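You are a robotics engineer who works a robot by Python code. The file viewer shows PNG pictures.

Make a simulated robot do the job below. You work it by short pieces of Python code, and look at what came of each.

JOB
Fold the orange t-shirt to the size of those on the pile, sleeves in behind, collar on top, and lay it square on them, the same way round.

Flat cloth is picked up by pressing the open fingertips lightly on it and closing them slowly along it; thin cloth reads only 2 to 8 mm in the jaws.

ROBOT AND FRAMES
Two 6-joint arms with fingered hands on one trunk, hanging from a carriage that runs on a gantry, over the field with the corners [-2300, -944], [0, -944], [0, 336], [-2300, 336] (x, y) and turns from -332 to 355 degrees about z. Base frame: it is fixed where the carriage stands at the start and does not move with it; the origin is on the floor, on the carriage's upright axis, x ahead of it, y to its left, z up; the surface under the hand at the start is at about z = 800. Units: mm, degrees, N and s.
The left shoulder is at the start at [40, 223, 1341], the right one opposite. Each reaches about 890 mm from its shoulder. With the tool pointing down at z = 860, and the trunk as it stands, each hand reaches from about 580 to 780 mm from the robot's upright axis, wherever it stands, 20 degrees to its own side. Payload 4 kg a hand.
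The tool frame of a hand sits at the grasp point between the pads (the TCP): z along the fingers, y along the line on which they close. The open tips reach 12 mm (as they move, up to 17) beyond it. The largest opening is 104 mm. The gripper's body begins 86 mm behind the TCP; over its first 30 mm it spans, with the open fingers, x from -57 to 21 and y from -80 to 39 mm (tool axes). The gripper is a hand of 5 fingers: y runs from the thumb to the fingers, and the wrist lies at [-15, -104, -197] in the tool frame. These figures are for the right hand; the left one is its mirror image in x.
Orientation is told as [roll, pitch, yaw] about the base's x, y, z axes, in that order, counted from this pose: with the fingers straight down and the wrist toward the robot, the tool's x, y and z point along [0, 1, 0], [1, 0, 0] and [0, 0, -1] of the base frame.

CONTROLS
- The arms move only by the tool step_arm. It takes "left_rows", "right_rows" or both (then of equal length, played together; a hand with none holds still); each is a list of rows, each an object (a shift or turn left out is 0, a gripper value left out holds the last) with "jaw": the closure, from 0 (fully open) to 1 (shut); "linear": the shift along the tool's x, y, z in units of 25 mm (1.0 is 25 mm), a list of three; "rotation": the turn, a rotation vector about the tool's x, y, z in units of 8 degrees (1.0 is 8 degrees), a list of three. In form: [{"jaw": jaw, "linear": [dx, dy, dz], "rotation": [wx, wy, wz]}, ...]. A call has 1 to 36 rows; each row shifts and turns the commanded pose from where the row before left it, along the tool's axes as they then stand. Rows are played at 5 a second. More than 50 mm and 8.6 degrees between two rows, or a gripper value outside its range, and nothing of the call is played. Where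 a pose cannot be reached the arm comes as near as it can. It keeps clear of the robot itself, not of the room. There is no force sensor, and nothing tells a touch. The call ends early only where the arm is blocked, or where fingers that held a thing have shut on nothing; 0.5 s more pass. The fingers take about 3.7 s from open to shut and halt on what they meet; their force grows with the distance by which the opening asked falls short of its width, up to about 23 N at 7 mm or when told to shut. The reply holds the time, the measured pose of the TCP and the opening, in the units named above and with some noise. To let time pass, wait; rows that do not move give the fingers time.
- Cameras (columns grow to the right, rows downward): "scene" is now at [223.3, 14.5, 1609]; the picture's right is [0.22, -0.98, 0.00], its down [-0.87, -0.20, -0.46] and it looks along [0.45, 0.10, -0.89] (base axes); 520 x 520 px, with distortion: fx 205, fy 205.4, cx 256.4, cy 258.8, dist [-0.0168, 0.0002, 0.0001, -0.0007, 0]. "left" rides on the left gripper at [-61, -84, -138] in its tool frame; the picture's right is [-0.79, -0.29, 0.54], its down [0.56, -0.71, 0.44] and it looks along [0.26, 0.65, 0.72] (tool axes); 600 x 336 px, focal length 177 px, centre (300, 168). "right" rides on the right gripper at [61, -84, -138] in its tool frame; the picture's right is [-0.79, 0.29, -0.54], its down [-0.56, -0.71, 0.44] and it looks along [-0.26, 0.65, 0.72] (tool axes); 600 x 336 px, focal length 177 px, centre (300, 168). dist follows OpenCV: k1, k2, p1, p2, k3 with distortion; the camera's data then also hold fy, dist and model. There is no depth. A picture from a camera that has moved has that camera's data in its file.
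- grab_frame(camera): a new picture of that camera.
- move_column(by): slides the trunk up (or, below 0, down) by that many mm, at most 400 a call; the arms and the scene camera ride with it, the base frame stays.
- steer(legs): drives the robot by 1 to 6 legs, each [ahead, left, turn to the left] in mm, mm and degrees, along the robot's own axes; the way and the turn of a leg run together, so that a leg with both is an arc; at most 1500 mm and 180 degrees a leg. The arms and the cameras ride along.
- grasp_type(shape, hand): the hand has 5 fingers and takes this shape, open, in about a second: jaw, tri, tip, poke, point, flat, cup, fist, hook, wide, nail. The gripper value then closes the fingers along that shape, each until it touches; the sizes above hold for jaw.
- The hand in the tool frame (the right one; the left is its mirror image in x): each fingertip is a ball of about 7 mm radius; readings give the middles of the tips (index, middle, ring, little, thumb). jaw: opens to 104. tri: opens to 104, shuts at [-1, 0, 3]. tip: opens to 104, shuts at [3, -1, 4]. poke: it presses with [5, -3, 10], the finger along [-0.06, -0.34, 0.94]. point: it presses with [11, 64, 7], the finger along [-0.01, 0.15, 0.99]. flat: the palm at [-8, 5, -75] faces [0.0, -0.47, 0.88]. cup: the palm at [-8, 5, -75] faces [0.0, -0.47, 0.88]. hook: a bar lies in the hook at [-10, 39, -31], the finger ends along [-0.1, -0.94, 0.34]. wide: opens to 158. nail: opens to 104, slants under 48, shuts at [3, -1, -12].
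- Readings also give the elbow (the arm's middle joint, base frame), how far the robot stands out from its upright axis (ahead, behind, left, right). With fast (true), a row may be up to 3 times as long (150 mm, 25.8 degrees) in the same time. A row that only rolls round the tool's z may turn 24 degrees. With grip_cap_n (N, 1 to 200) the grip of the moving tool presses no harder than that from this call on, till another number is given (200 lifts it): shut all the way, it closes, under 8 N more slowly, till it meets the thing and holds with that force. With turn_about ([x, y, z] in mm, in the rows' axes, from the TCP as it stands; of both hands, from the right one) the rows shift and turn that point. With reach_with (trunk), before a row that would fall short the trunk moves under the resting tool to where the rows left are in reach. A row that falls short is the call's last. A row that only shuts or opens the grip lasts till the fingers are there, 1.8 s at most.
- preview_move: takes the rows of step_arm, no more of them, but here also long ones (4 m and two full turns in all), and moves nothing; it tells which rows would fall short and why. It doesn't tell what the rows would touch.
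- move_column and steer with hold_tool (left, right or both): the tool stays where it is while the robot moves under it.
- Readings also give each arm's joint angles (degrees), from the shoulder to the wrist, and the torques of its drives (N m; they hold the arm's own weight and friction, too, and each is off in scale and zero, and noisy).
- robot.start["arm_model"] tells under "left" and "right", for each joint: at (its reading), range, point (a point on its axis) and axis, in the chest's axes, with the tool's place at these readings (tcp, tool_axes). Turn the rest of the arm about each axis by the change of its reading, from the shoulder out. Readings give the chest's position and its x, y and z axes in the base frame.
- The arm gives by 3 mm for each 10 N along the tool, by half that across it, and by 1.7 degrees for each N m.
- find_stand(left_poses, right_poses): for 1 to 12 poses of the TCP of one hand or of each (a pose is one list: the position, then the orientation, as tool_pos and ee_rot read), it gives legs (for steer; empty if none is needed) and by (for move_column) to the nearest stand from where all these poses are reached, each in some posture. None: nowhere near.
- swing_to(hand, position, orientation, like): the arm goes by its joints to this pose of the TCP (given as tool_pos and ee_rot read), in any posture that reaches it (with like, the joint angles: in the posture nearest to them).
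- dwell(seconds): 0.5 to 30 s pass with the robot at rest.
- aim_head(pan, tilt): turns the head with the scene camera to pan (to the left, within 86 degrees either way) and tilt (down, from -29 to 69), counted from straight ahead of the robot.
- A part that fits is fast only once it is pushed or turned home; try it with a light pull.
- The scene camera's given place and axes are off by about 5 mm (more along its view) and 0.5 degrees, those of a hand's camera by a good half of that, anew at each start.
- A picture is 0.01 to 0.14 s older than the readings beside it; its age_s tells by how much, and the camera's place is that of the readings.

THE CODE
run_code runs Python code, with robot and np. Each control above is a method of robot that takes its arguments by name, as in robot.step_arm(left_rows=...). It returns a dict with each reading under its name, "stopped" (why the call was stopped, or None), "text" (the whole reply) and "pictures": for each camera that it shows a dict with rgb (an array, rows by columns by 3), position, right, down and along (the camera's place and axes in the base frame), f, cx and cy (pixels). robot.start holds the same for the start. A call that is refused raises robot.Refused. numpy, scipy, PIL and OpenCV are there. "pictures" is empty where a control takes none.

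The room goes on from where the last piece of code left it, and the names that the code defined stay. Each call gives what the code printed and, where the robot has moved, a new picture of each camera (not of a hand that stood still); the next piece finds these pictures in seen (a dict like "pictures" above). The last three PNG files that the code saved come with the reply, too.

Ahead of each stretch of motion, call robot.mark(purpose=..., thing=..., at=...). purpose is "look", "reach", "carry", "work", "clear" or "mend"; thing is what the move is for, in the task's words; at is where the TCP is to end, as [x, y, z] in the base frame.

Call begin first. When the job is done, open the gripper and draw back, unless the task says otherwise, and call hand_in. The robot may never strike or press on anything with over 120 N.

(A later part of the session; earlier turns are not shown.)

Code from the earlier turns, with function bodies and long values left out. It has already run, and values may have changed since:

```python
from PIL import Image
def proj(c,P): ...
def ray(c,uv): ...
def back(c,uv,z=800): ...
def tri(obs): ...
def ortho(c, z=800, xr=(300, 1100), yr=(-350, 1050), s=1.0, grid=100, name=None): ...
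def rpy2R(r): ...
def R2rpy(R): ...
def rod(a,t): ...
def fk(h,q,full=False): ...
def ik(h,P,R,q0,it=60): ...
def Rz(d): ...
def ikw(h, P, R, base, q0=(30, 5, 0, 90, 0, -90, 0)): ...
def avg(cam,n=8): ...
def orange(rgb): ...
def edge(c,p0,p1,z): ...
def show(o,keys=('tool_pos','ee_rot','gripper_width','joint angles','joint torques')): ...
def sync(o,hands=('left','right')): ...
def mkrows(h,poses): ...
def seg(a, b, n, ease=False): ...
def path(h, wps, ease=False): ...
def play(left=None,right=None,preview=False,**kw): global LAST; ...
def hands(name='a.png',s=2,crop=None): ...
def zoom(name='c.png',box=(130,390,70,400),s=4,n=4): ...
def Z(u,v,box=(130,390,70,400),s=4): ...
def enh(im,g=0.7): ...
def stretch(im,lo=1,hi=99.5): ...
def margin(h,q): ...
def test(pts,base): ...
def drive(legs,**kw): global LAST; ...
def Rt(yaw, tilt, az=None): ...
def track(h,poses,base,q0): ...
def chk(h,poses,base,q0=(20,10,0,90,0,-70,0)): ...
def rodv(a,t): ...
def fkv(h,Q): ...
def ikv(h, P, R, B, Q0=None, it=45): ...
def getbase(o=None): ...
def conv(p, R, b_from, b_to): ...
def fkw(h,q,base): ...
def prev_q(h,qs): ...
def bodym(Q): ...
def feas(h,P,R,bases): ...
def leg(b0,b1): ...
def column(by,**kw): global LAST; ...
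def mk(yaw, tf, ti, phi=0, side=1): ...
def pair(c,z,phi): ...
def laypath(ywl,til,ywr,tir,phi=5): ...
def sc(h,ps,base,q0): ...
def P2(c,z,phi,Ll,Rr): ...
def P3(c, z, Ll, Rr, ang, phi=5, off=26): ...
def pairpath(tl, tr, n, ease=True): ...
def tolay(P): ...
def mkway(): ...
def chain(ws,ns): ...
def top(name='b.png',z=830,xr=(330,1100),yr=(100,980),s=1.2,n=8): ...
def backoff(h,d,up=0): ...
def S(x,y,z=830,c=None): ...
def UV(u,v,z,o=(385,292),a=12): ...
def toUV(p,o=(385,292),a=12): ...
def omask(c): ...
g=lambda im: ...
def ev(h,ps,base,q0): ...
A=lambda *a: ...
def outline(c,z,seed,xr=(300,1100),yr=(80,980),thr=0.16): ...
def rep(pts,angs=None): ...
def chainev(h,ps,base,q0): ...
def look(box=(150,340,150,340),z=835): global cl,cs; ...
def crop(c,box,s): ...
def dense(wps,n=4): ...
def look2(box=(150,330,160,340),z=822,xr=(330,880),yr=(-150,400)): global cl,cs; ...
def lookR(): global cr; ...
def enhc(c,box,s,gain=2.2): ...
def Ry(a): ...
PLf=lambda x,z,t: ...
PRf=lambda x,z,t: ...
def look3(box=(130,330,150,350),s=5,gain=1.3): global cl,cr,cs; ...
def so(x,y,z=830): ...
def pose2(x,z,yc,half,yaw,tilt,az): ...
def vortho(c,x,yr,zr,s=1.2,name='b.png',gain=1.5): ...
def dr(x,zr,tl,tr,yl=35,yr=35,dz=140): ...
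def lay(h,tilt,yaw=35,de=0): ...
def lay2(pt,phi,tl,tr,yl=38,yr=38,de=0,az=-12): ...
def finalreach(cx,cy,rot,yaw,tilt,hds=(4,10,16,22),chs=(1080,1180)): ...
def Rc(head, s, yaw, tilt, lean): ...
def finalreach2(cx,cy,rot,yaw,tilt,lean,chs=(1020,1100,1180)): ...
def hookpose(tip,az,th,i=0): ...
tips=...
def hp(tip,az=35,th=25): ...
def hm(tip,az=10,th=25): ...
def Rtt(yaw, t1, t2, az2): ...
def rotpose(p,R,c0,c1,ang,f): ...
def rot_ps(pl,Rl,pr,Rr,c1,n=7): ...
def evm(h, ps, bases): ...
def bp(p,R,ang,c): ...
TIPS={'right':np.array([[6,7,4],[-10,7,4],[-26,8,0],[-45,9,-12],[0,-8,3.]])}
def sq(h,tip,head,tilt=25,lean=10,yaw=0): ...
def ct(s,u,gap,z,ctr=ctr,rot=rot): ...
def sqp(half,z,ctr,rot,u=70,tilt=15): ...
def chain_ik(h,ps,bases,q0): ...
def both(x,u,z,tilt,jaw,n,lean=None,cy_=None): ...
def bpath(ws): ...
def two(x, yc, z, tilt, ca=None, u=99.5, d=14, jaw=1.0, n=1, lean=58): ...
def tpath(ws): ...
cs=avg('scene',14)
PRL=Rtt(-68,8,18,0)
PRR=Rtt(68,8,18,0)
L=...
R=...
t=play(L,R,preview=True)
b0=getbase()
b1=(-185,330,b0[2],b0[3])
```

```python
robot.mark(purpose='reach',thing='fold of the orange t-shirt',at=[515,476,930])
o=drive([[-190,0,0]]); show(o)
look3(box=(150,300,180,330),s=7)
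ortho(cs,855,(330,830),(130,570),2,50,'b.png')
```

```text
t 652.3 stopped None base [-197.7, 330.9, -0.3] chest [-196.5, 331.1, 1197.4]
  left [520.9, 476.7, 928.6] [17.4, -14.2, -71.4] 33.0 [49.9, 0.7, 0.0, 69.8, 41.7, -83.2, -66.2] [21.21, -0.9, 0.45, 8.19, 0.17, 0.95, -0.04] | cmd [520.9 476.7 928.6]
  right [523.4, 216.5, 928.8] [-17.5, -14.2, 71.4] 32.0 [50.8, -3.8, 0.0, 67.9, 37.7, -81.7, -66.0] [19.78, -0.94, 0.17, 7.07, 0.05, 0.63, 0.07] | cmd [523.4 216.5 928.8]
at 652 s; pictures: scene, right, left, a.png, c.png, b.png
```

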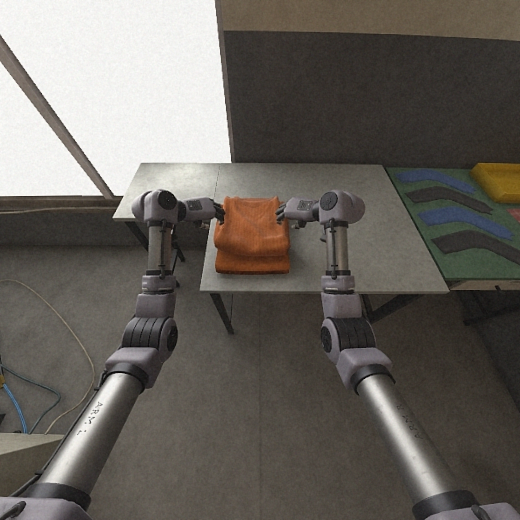

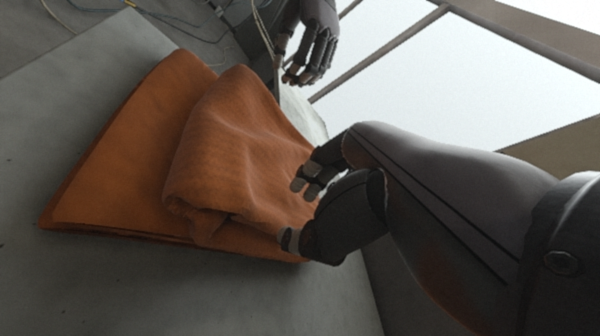

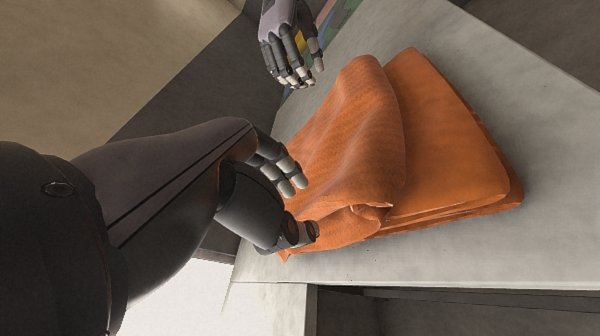

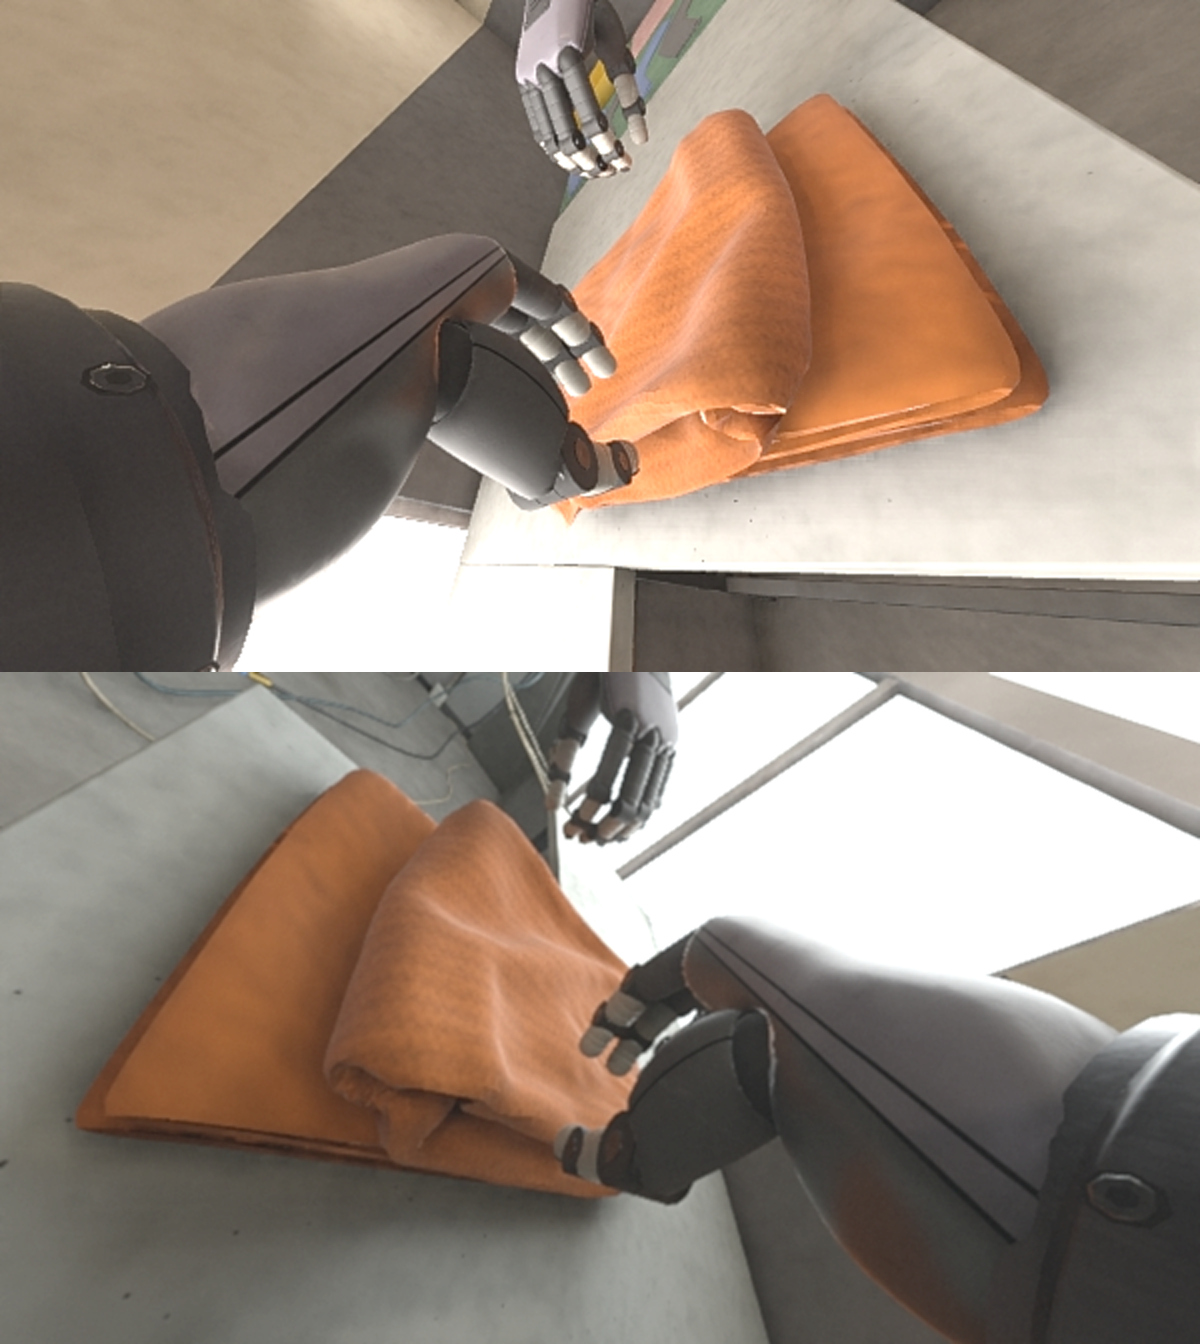

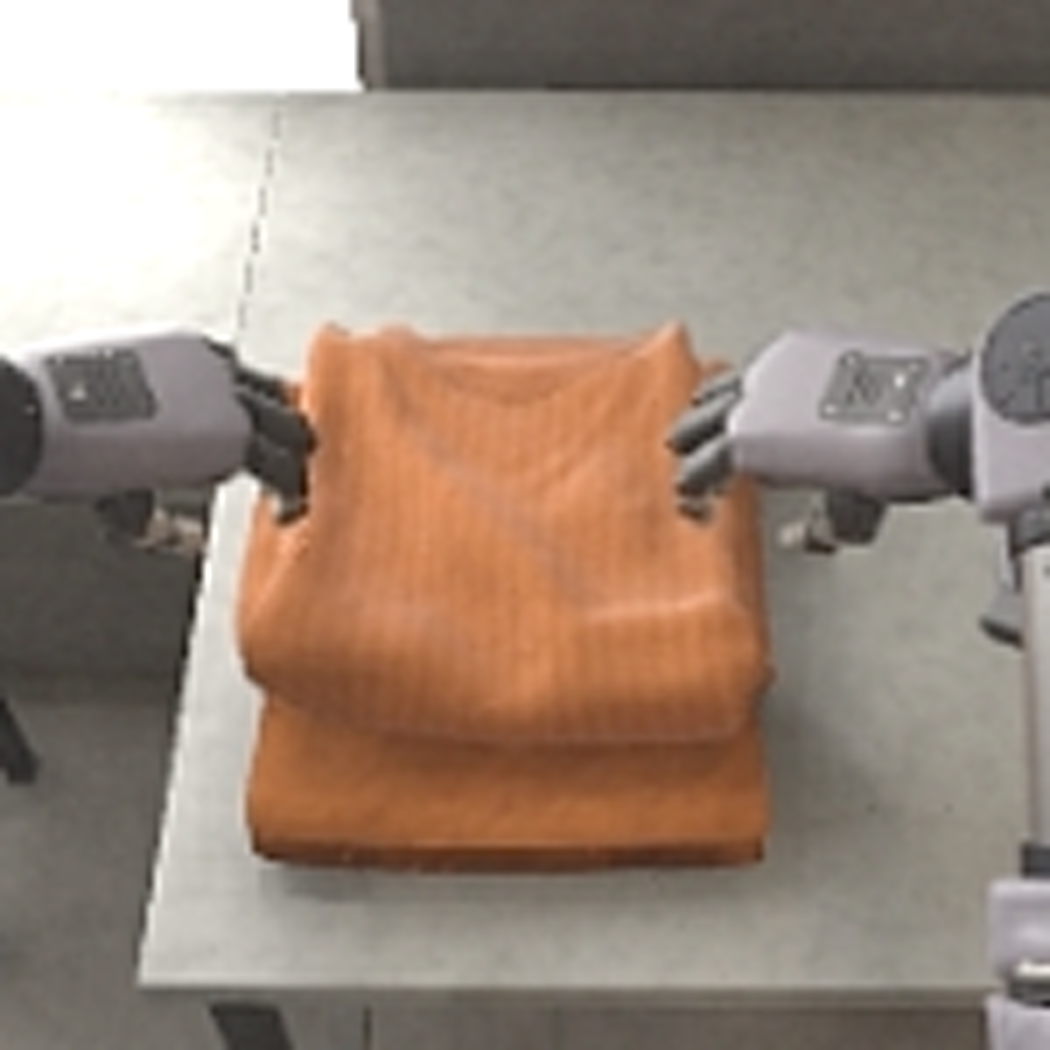

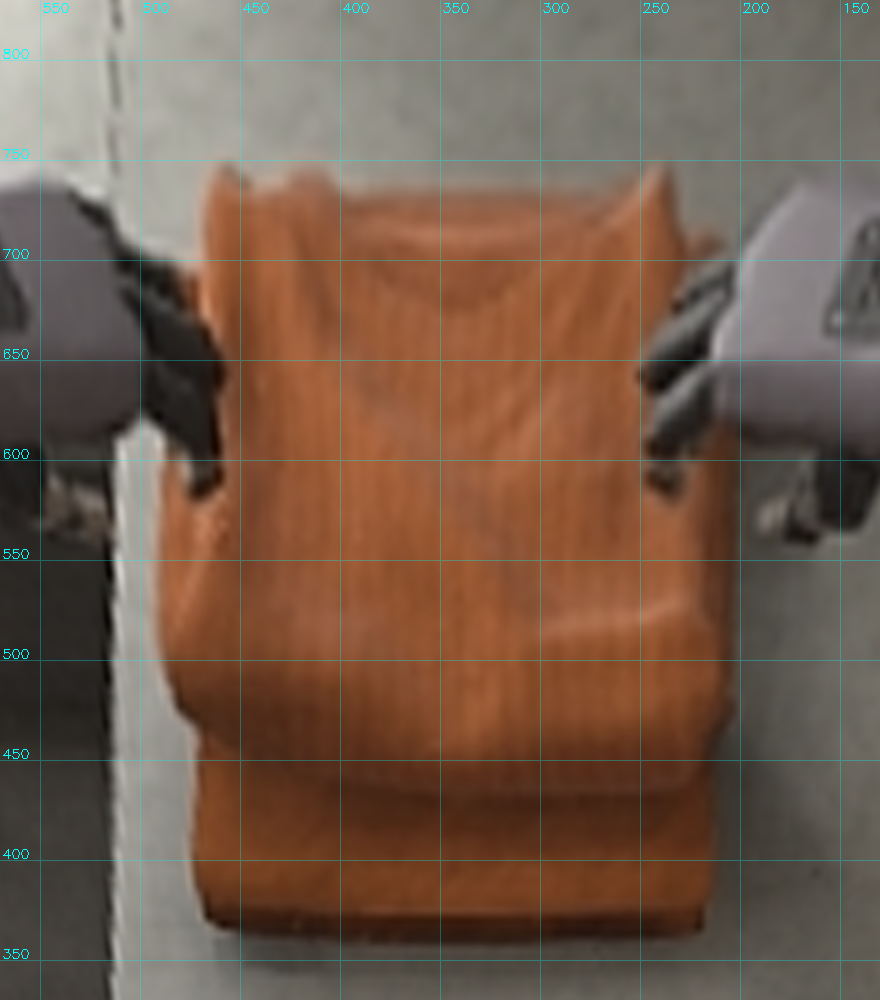

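```python
cl=avg('left',8); cr=avg('right',8)
Image.fromarray(enhc(cl,(150,270,290,430),8,1.1)).save('a.png')
Image.fromarray(enhc(cr,(140,270,140,300),7,1.6)).save('b.png')
# ridge on the right: scene px now / right cam
sc=back(cs,(180+680/7,150+603/7),900); print(sc)
print(tri([(cs,(180+725/7,150+597/7)),(cr,(503/2,(1075-672)/2))]))
print(tri([(cs,(180+580/7,150+615/7)),(cr,(490/2,(965-672)/2))]))
print(cl['position'],cr['position'])
```

```text
[485.6 254.5 900. ]
(array([502.9, 228.7, 884.7]), [array([ 0. , -0.3]), array([-1., -0.])])
(array([494.7, 304.1, 877.7]), [array([0. , 0.2]), array([0.6, 0. ])])
[ 392.3  548.5 1017.3] [ 394.1  144.5 1017. ]
at 652 s; pictures: a.png, b.png
```

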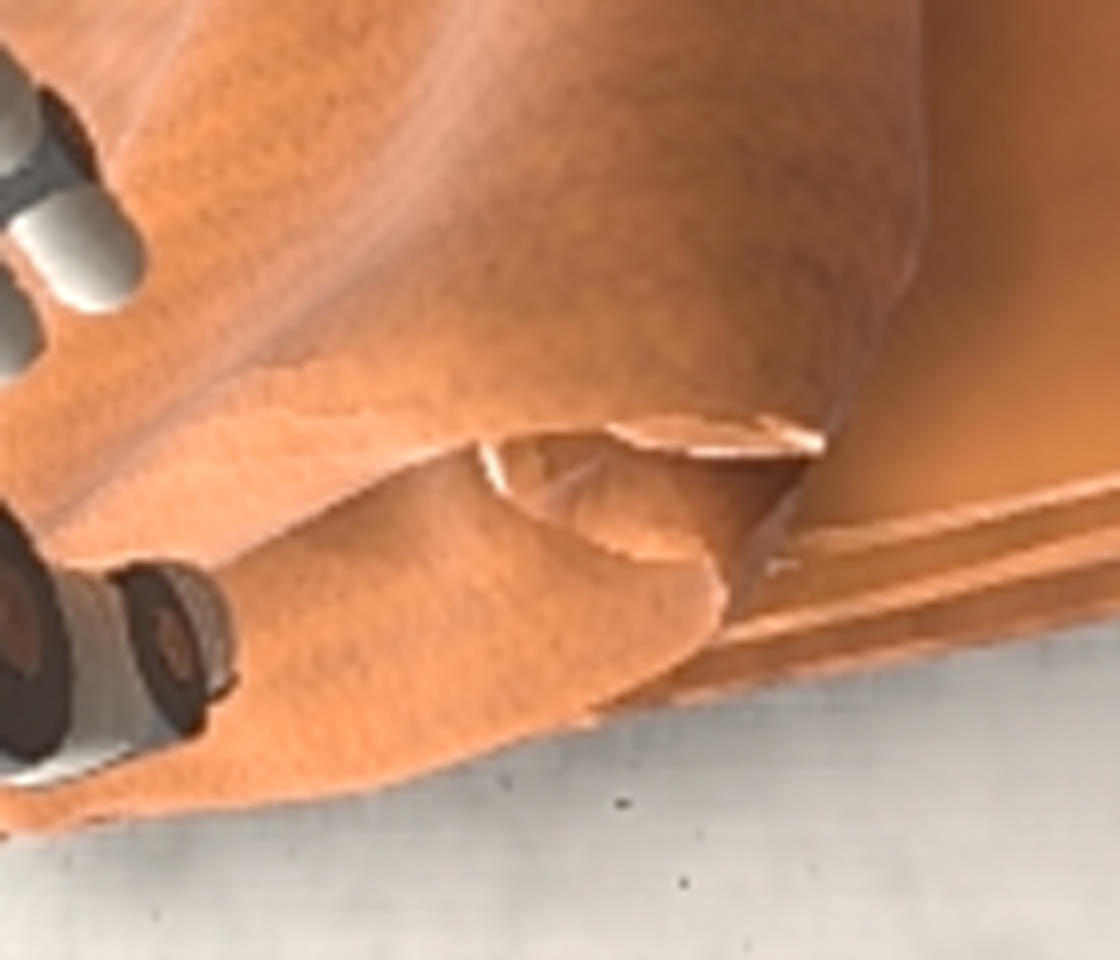

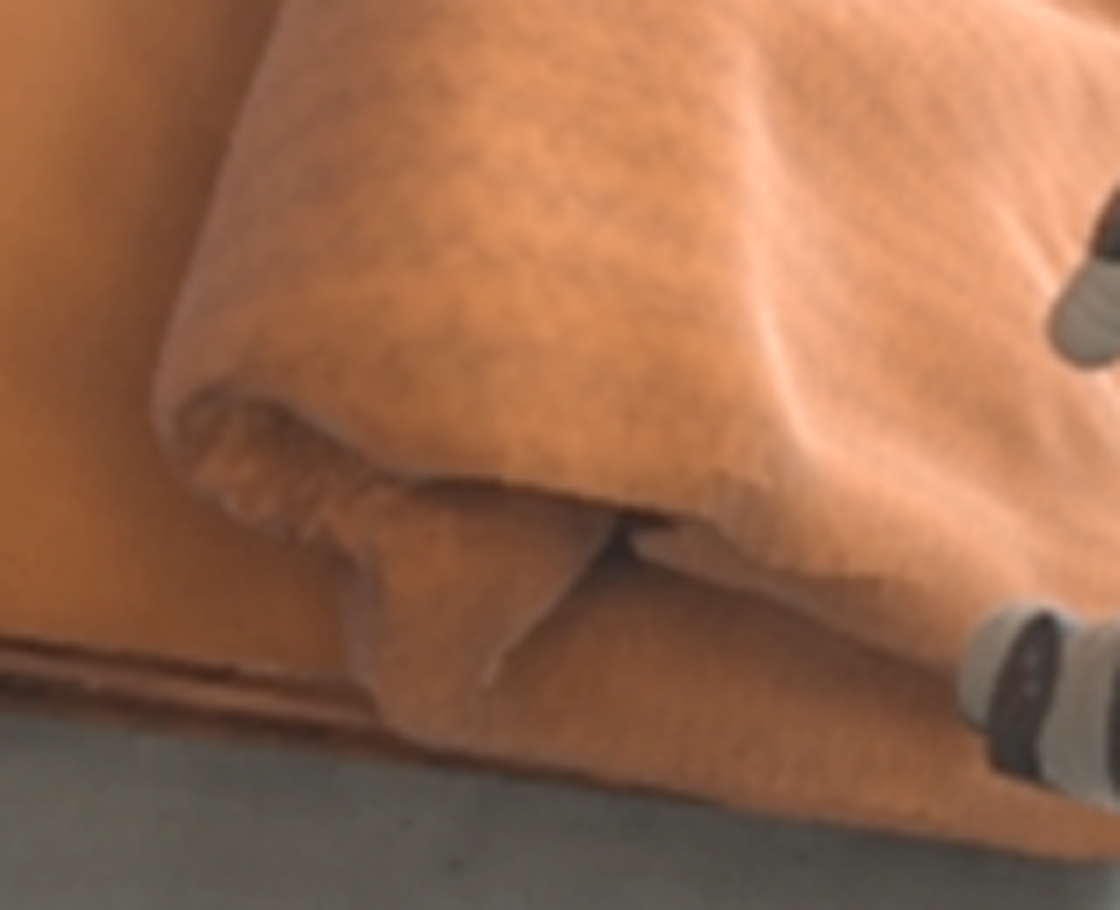

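```python
robot.mark(purpose='reach',thing='fold of the orange t-shirt',at=[497,440,856])
L=path('left',[((499,442,912),PRL,1.0,7),((497,440,872),None,None,4),((496,440,857),None,None,4)])
R=path('right',[((492,254,912),PRR,1.0,7),((490,256,872),None,None,4),((489,256,857),None,None,4)])
t=play(L,R,preview=True); print(t[:30])
if 'fall short' not in t:
    o=play(L[:11],R[:11]); show(o)
    o=play(L[11:],R[11:]); show(o); print(tips(o,'left'),tips(o,'right'))
    look3(box=(170,300,180,330),s=7)
```

```text
every row is in reach
left fin
t 655.6 stopped None base [-198.2, 330.9, -0.3] chest [-196.5, 331.1, 1197.4]
  left [496.9, 439.9, 872.3] [17.4, -14.3, -71.4] 0.0 [42.0, -3.9, 0.0, 73.8, 37.5, -79.4, -67.7] [18.96, -1.85, 0.58, 7.53, 0.17, 0.78, -0.11] | cmd [497. 440. 872.]
  right [489.3, 255.9, 872.7] [-17.5, -14.2, 71.4] 0.0 [41.2, -9.1, 0.0, 74.6, 32.6, -79.0, -67.1] [18.22, -2.87, 0.2, 6.63, -0.01, 0.53, 0.06] | cmd [490. 256. 872.]
t 656.9 stopped None base [-197.0, 330.5, -0.3] chest [-195.4, 331.0, 1197.6]
  left [497.3, 439.6, 862.4] [17.4, -14.7, -71.4] 0.0 [41.2, -3.7, 0.0, 73.1, 38.2, -78.1, -68.7] [14.64, -0.45, 0.69, 3.54, -0.85, -0.1, -0.17] | cmd [496. 440. 857.]
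  right [490.5, 255.9, 861.9] [-17.3, -14.4, 71.3] 0.0 [40.7, -8.8, 0.0, 73.4, 33.3, -77.7, -68.0] [14.58, -1.26, 0.25, 4.1, -0.64, -0.09, 0.0] | cmd [489. 256. 857.]
[[495.4 431.9 857.6]
 [508.9 439.2 863.1]
 [519.8 450.2 868.8]
 [530.4 456.6 886.1]
 [498.1 439.6 861.3]] [[488.  260.9 857.6]
 [501.5 254.2 860.3]
 [513.7 246.  867.7]
 [524.9 238.5 885.5]
 [491.7 253.8 858.9]]
at 657 s; pictures: scene, right, left, a.png, c.png
```

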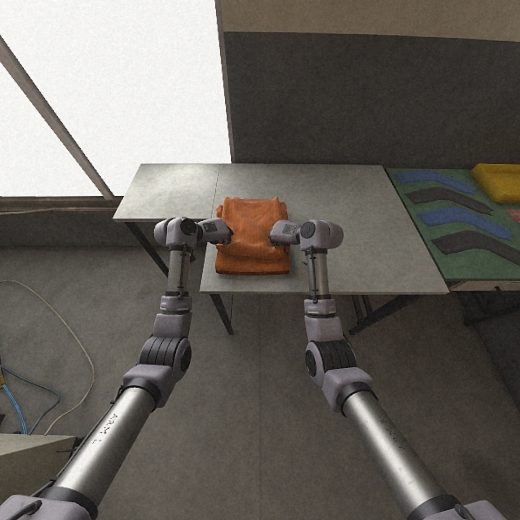

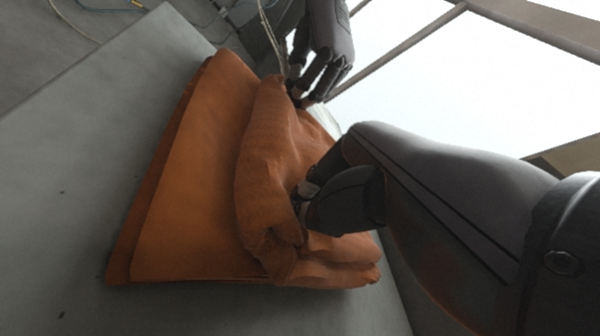

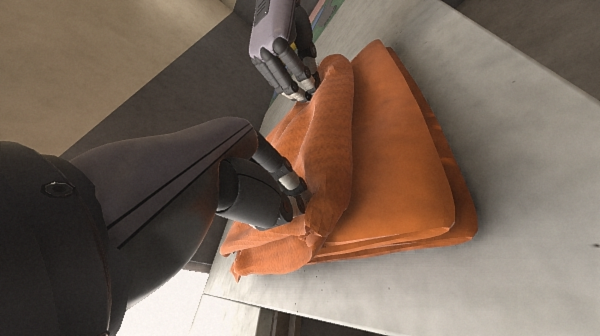

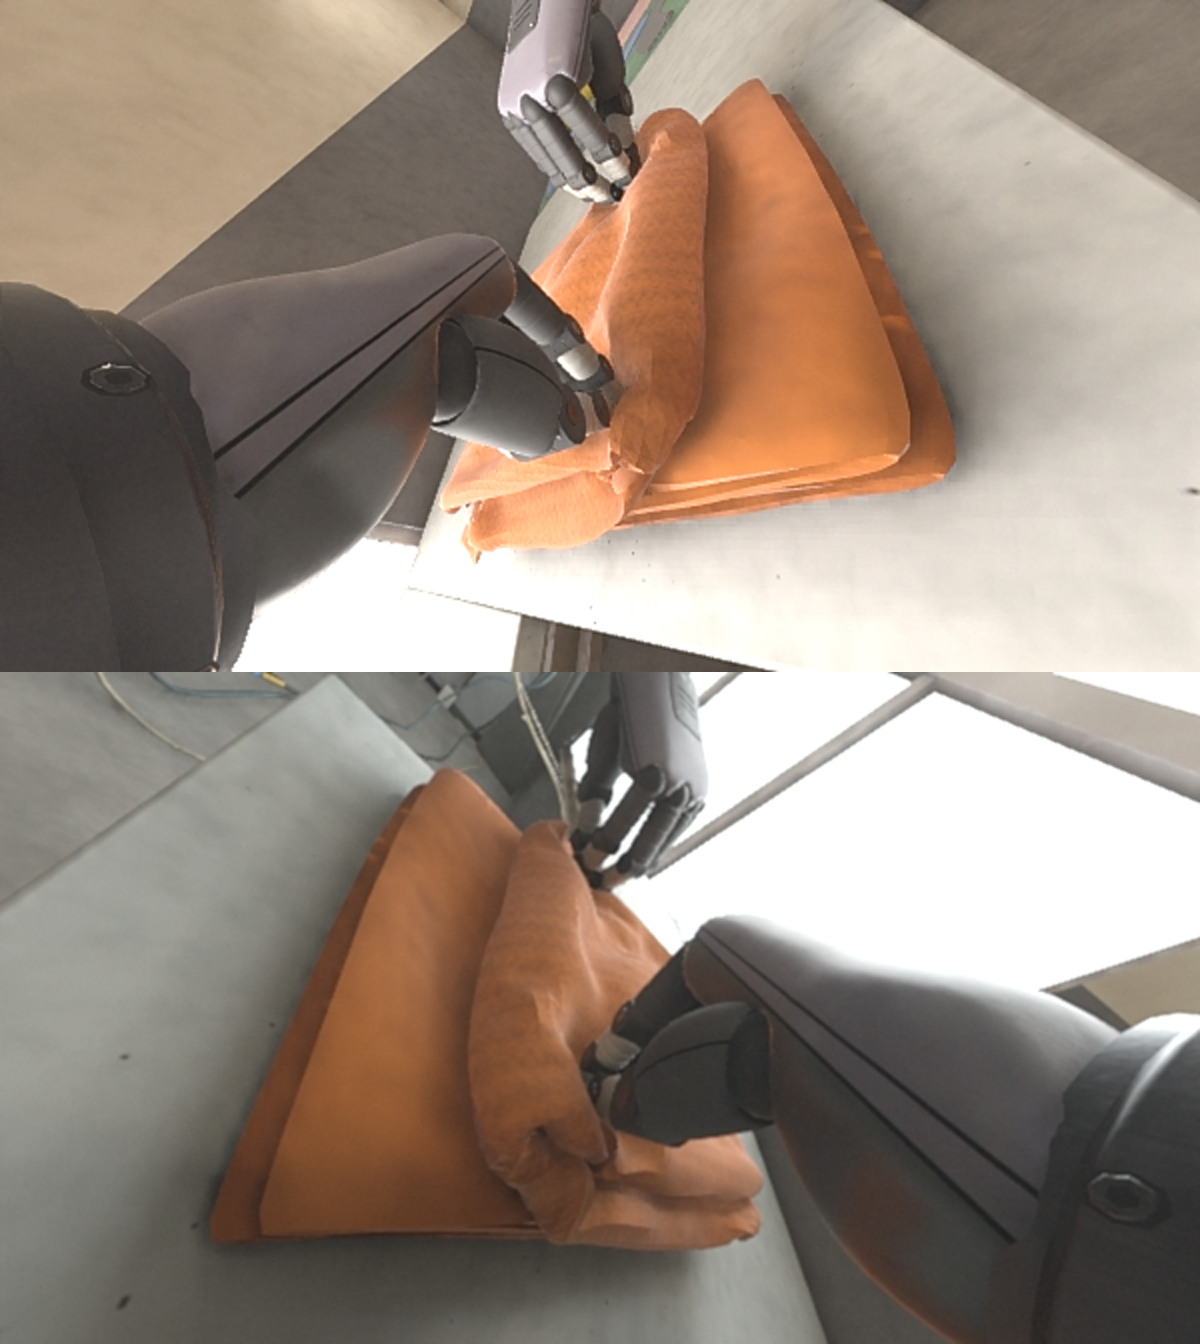

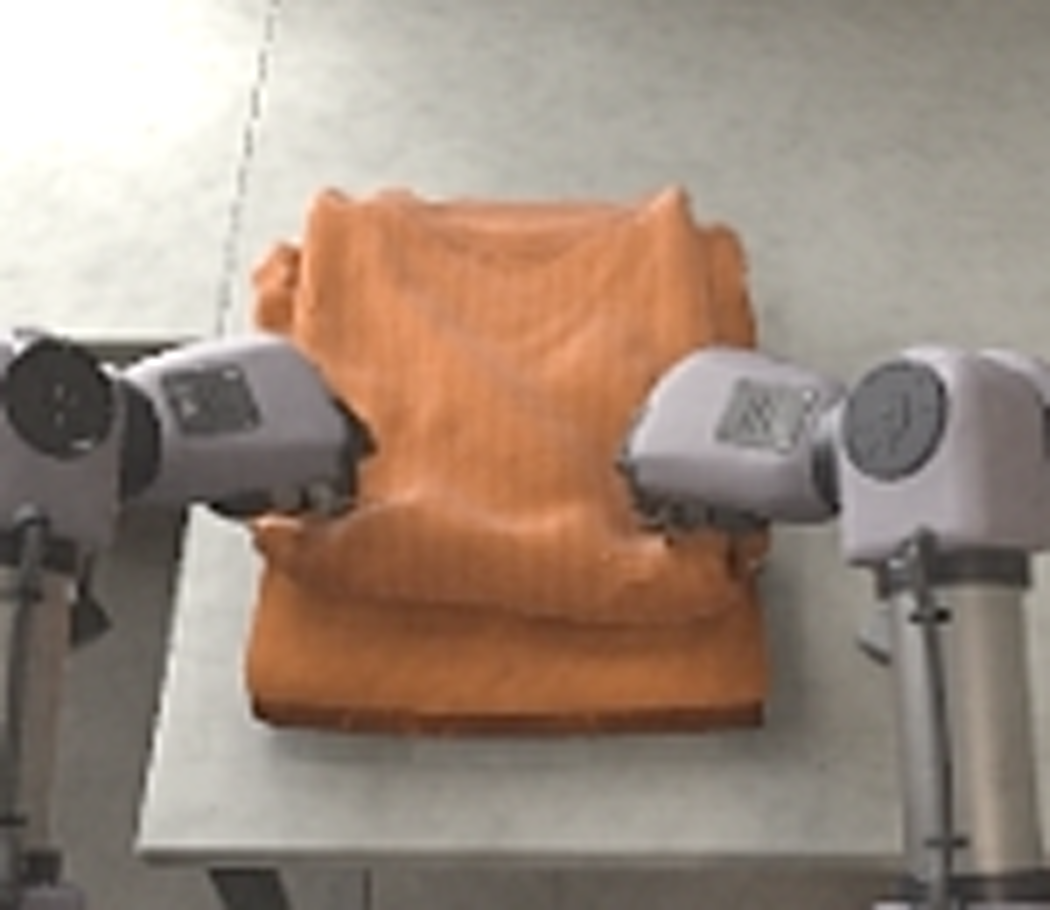

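```python
robot.mark(purpose='work',thing='orange t-shirt',at=[452,440,859])
ob=ortho(cs,835,(330,830),(130,570),2,50)
L=path('left',[((494,440,859),None,None,1),((477,440,859),None,None,6)])
R=path('right',[((487,256,858.5),None,None,1),((471,256,858.5),None,None,6)])
o=play(L,R); show(o)
look3(box=(170,300,180,330),s=7)
oa=ortho(cs,835,(330,830),(130,570),2,50)
Image.fromarray(np.hstack([ob,oa])).save('b.png')
```

```text
t 658.8 stopped None base [-196.9, 330.5, -0.3] chest [-195.1, 331.1, 1197.5]
  left [479.1, 439.3, 862.0] [17.5, -14.6, -71.3] 0.0 [37.7, -4.1, 0.0, 79.2, 37.3, -80.3, -67.1] [16.09, -2.49, 0.83, 6.0, -0.19, -0.19, 0.04] | cmd [477. 440. 859.]
  right [473.7, 256.3, 861.3] [-17.5, -14.3, 71.3] 0.0 [37.4, -9.5, 0.0, 79.0, 32.1, -79.8, -67.1] [14.38, -2.98, 0.32, 4.65, -0.16, -0.36, 0.14] | cmd [471.  256.  858.5]
at 659 s; pictures: scene, right, left, a.png, c.png, b.png
```

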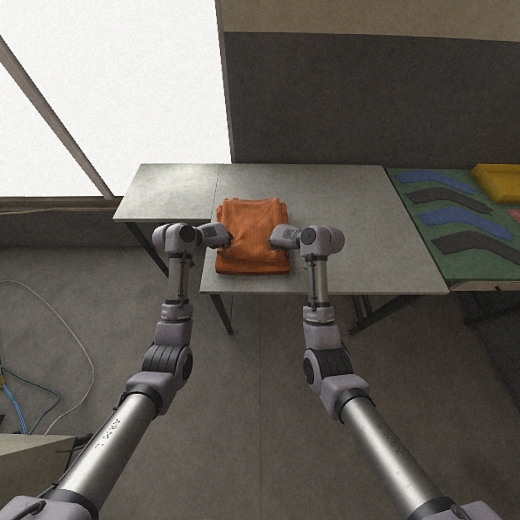

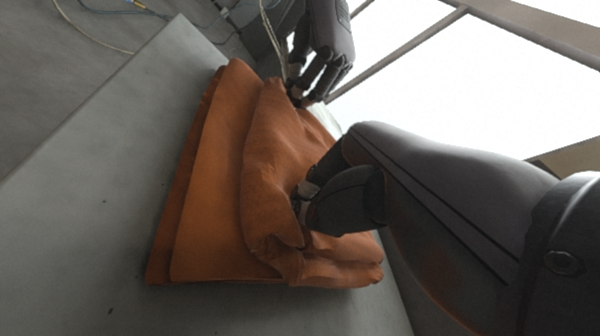

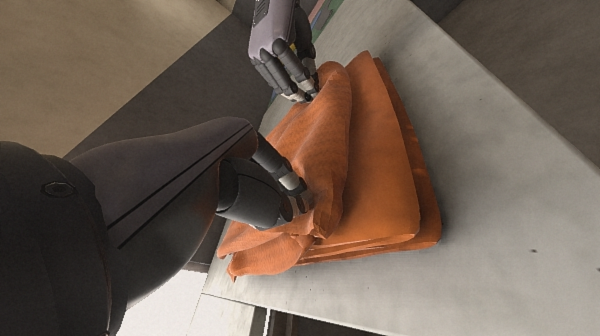

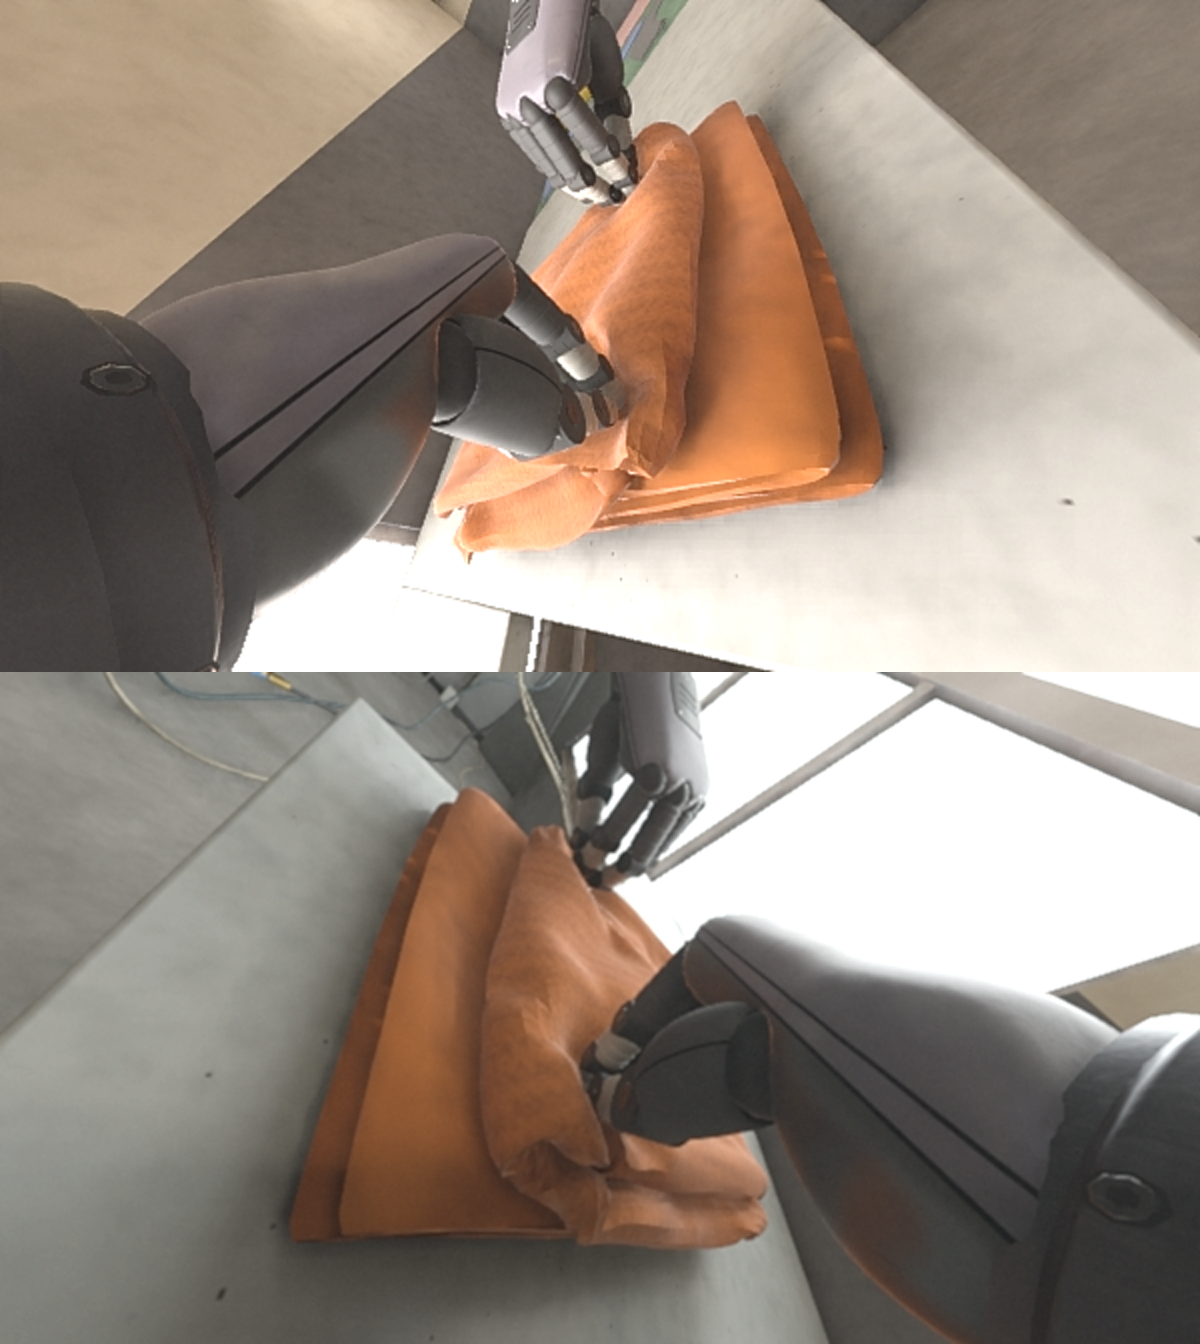

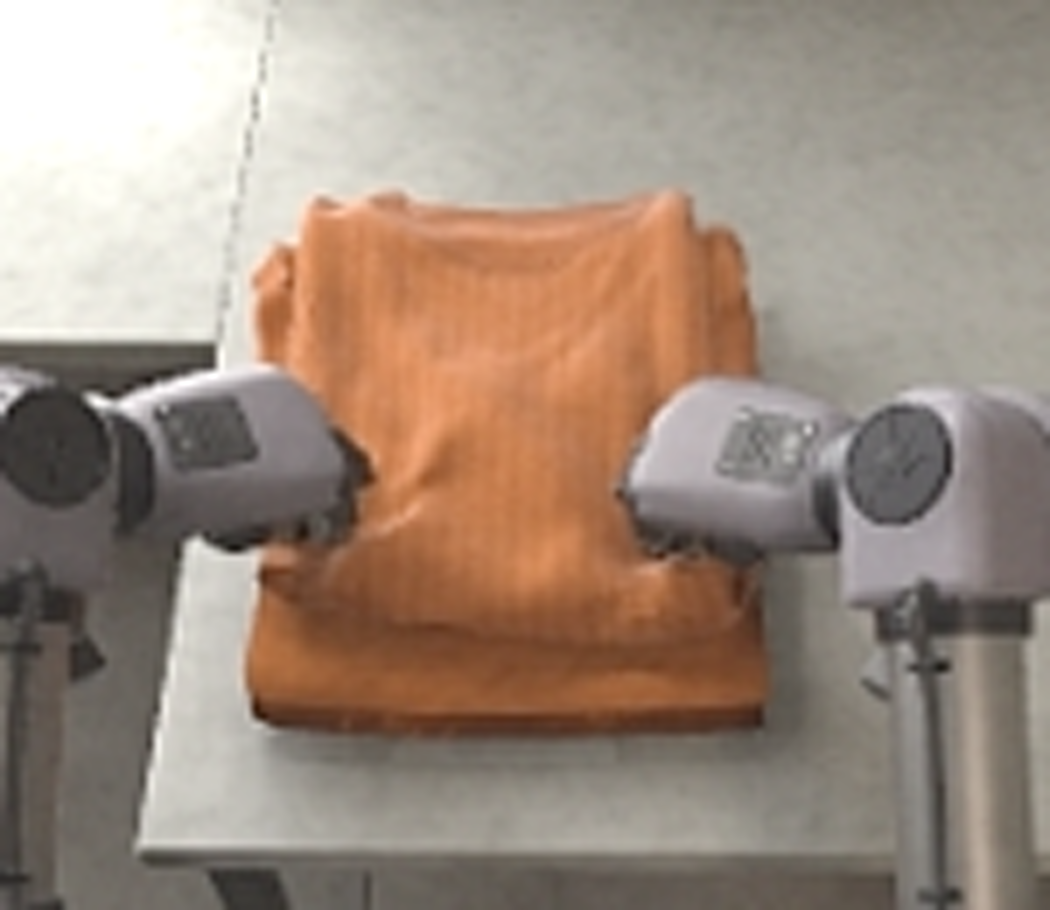

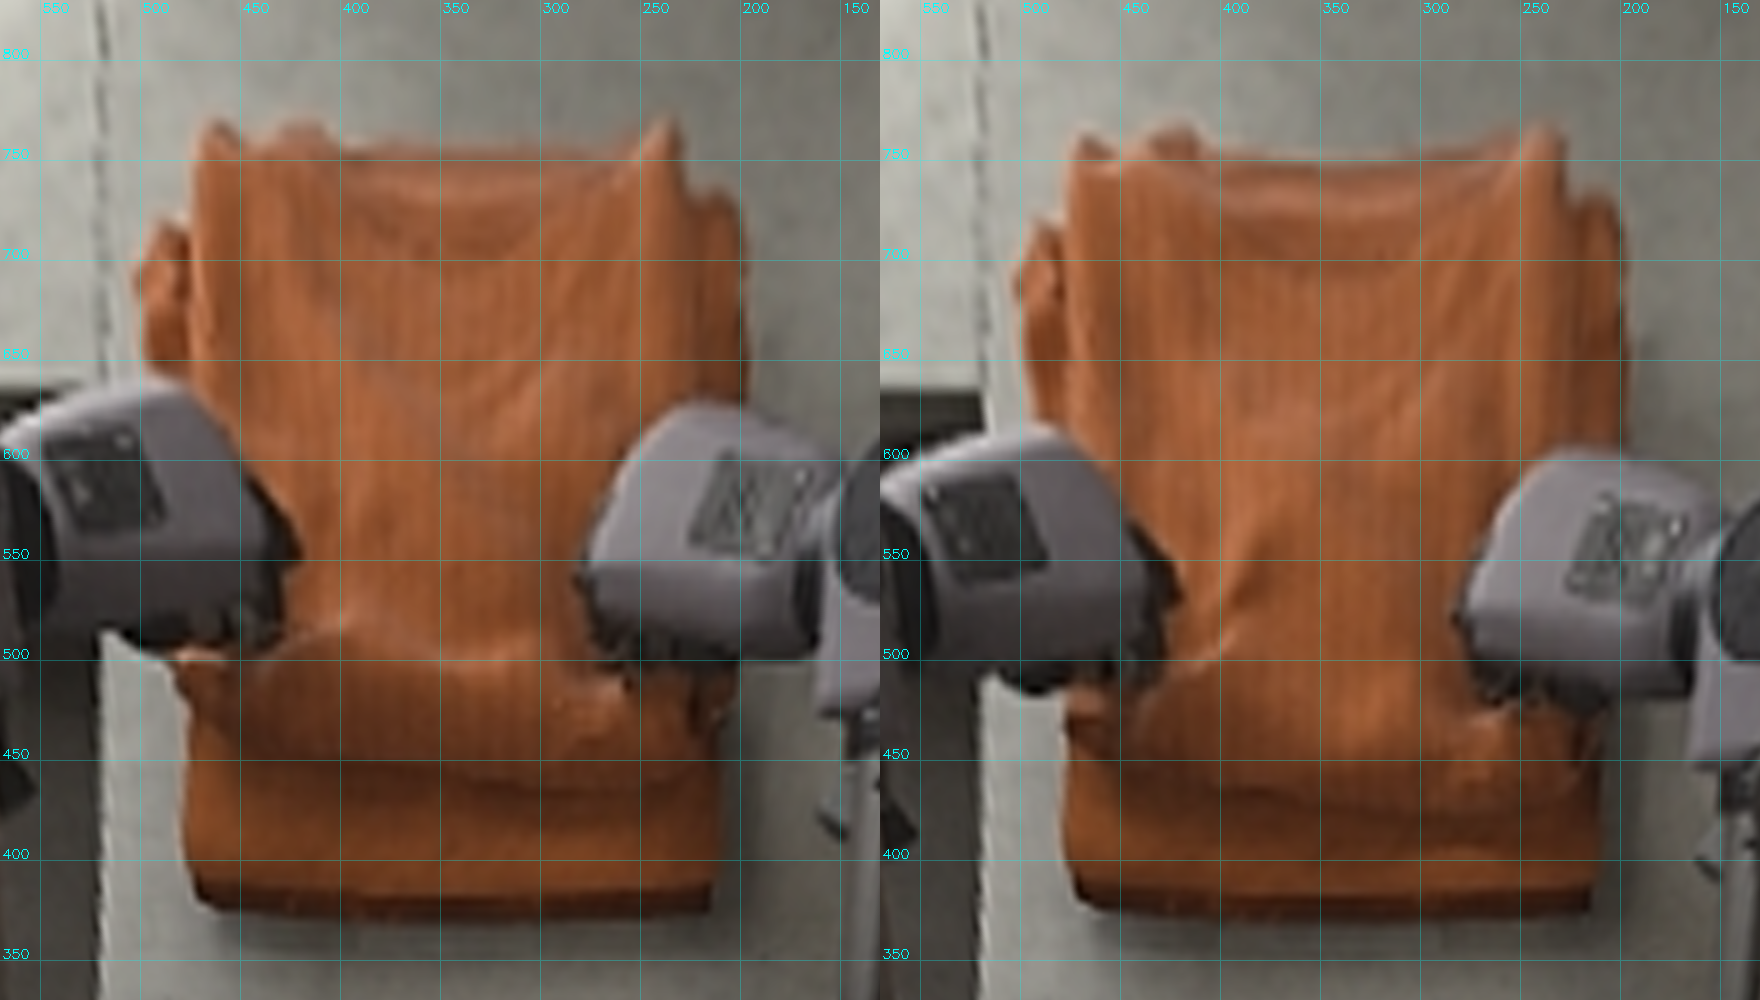

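```python
PL2=Rtt(-72,20,14,0); PR2=Rtt(72,20,14,0)
b=getbase()
for h,P_,R_ in (('left',(530,484,846),PL2),('right',(530,208,846),PR2)):
    ps=[(A(*P_)+A(dx,0,dz),R_) for dx,dz in ((0,60),(0,0),(-35,0),(-35,60))]
    print(h,evm(h,ps,[b])[0], (R_@TIPS[h].T).T if False else '')
print(PL2@A(0,-26,8),PL2@A(-8,26,9),PL2@A(10,26,9))
robot.mark(purpose='reach',thing='side edges of the orange t-shirt',at=[525,490,905])
L=path('left',[((476,441,890),None,None,3),((495,465,912),None,0.85,3),((525,492,905),PL2,0.66,5)])
R=path('right',[((470,255,890),None,None,3),((492,230,912),None,0.85,3),((525,202,905),PR2,0.66,5)])
t=play(L,R,preview=True); print(t[:30])
if 'fall short' not in t:
    o=play(L,R); show(o); print(tips(o,'left'),tips(o,'right'))
    look3(box=(170,300,180,330),s=7)
    ortho(cs,850,(330,830),(130,570),2,50,'b.png')
```

```text
left [[29.1 29.1 26.4 27.2]] 
right [[25.2 25.4 22.3 22.8]] 
[ -2.5  20.6 -17.5] [  0.8 -28.6   0.6] [ 17.4 -23.1   4.8]
every row is in reach
left fin
t 661.5 stopped None base [-196.9, 330.5, -0.3] chest [-196.7, 331.1, 1197.4]
  left [524.4, 492.4, 905.0] [14.5, -23.6, -77.6] 32.0 [53.6, 7.2, 0.0, 55.2, 60.8, -81.2, -78.0] [21.74, 0.1, 0.77, 8.23, 0.45, 0.7, -0.05] | cmd [525. 492. 905.]
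  right [523.9, 202.3, 904.9] [-14.5, -23.7, 77.2] 31.0 [53.0, 3.0, 0.0, 56.5, 57.3, -79.7, -76.2] [20.06, 0.07, 0.17, 7.1, 0.3, 0.47, 0.1] | cmd [525. 202. 905.]
[[523.  467.3 909.1]
 [539.6 472.4 913.7]
 [555.4 478.8 921.3]
 [569.5 488.6 936.6]
 [520.8 513.9 892.7]] [[521.6 226.5 909.6]
 [540.  220.9 912.7]
 [553.6 214.9 920.2]
 [568.6 205.  935.6]
 [519.9 181.7 891.5]]
at 661 s; pictures: scene, right, left, a.png, c.png, b.png
```

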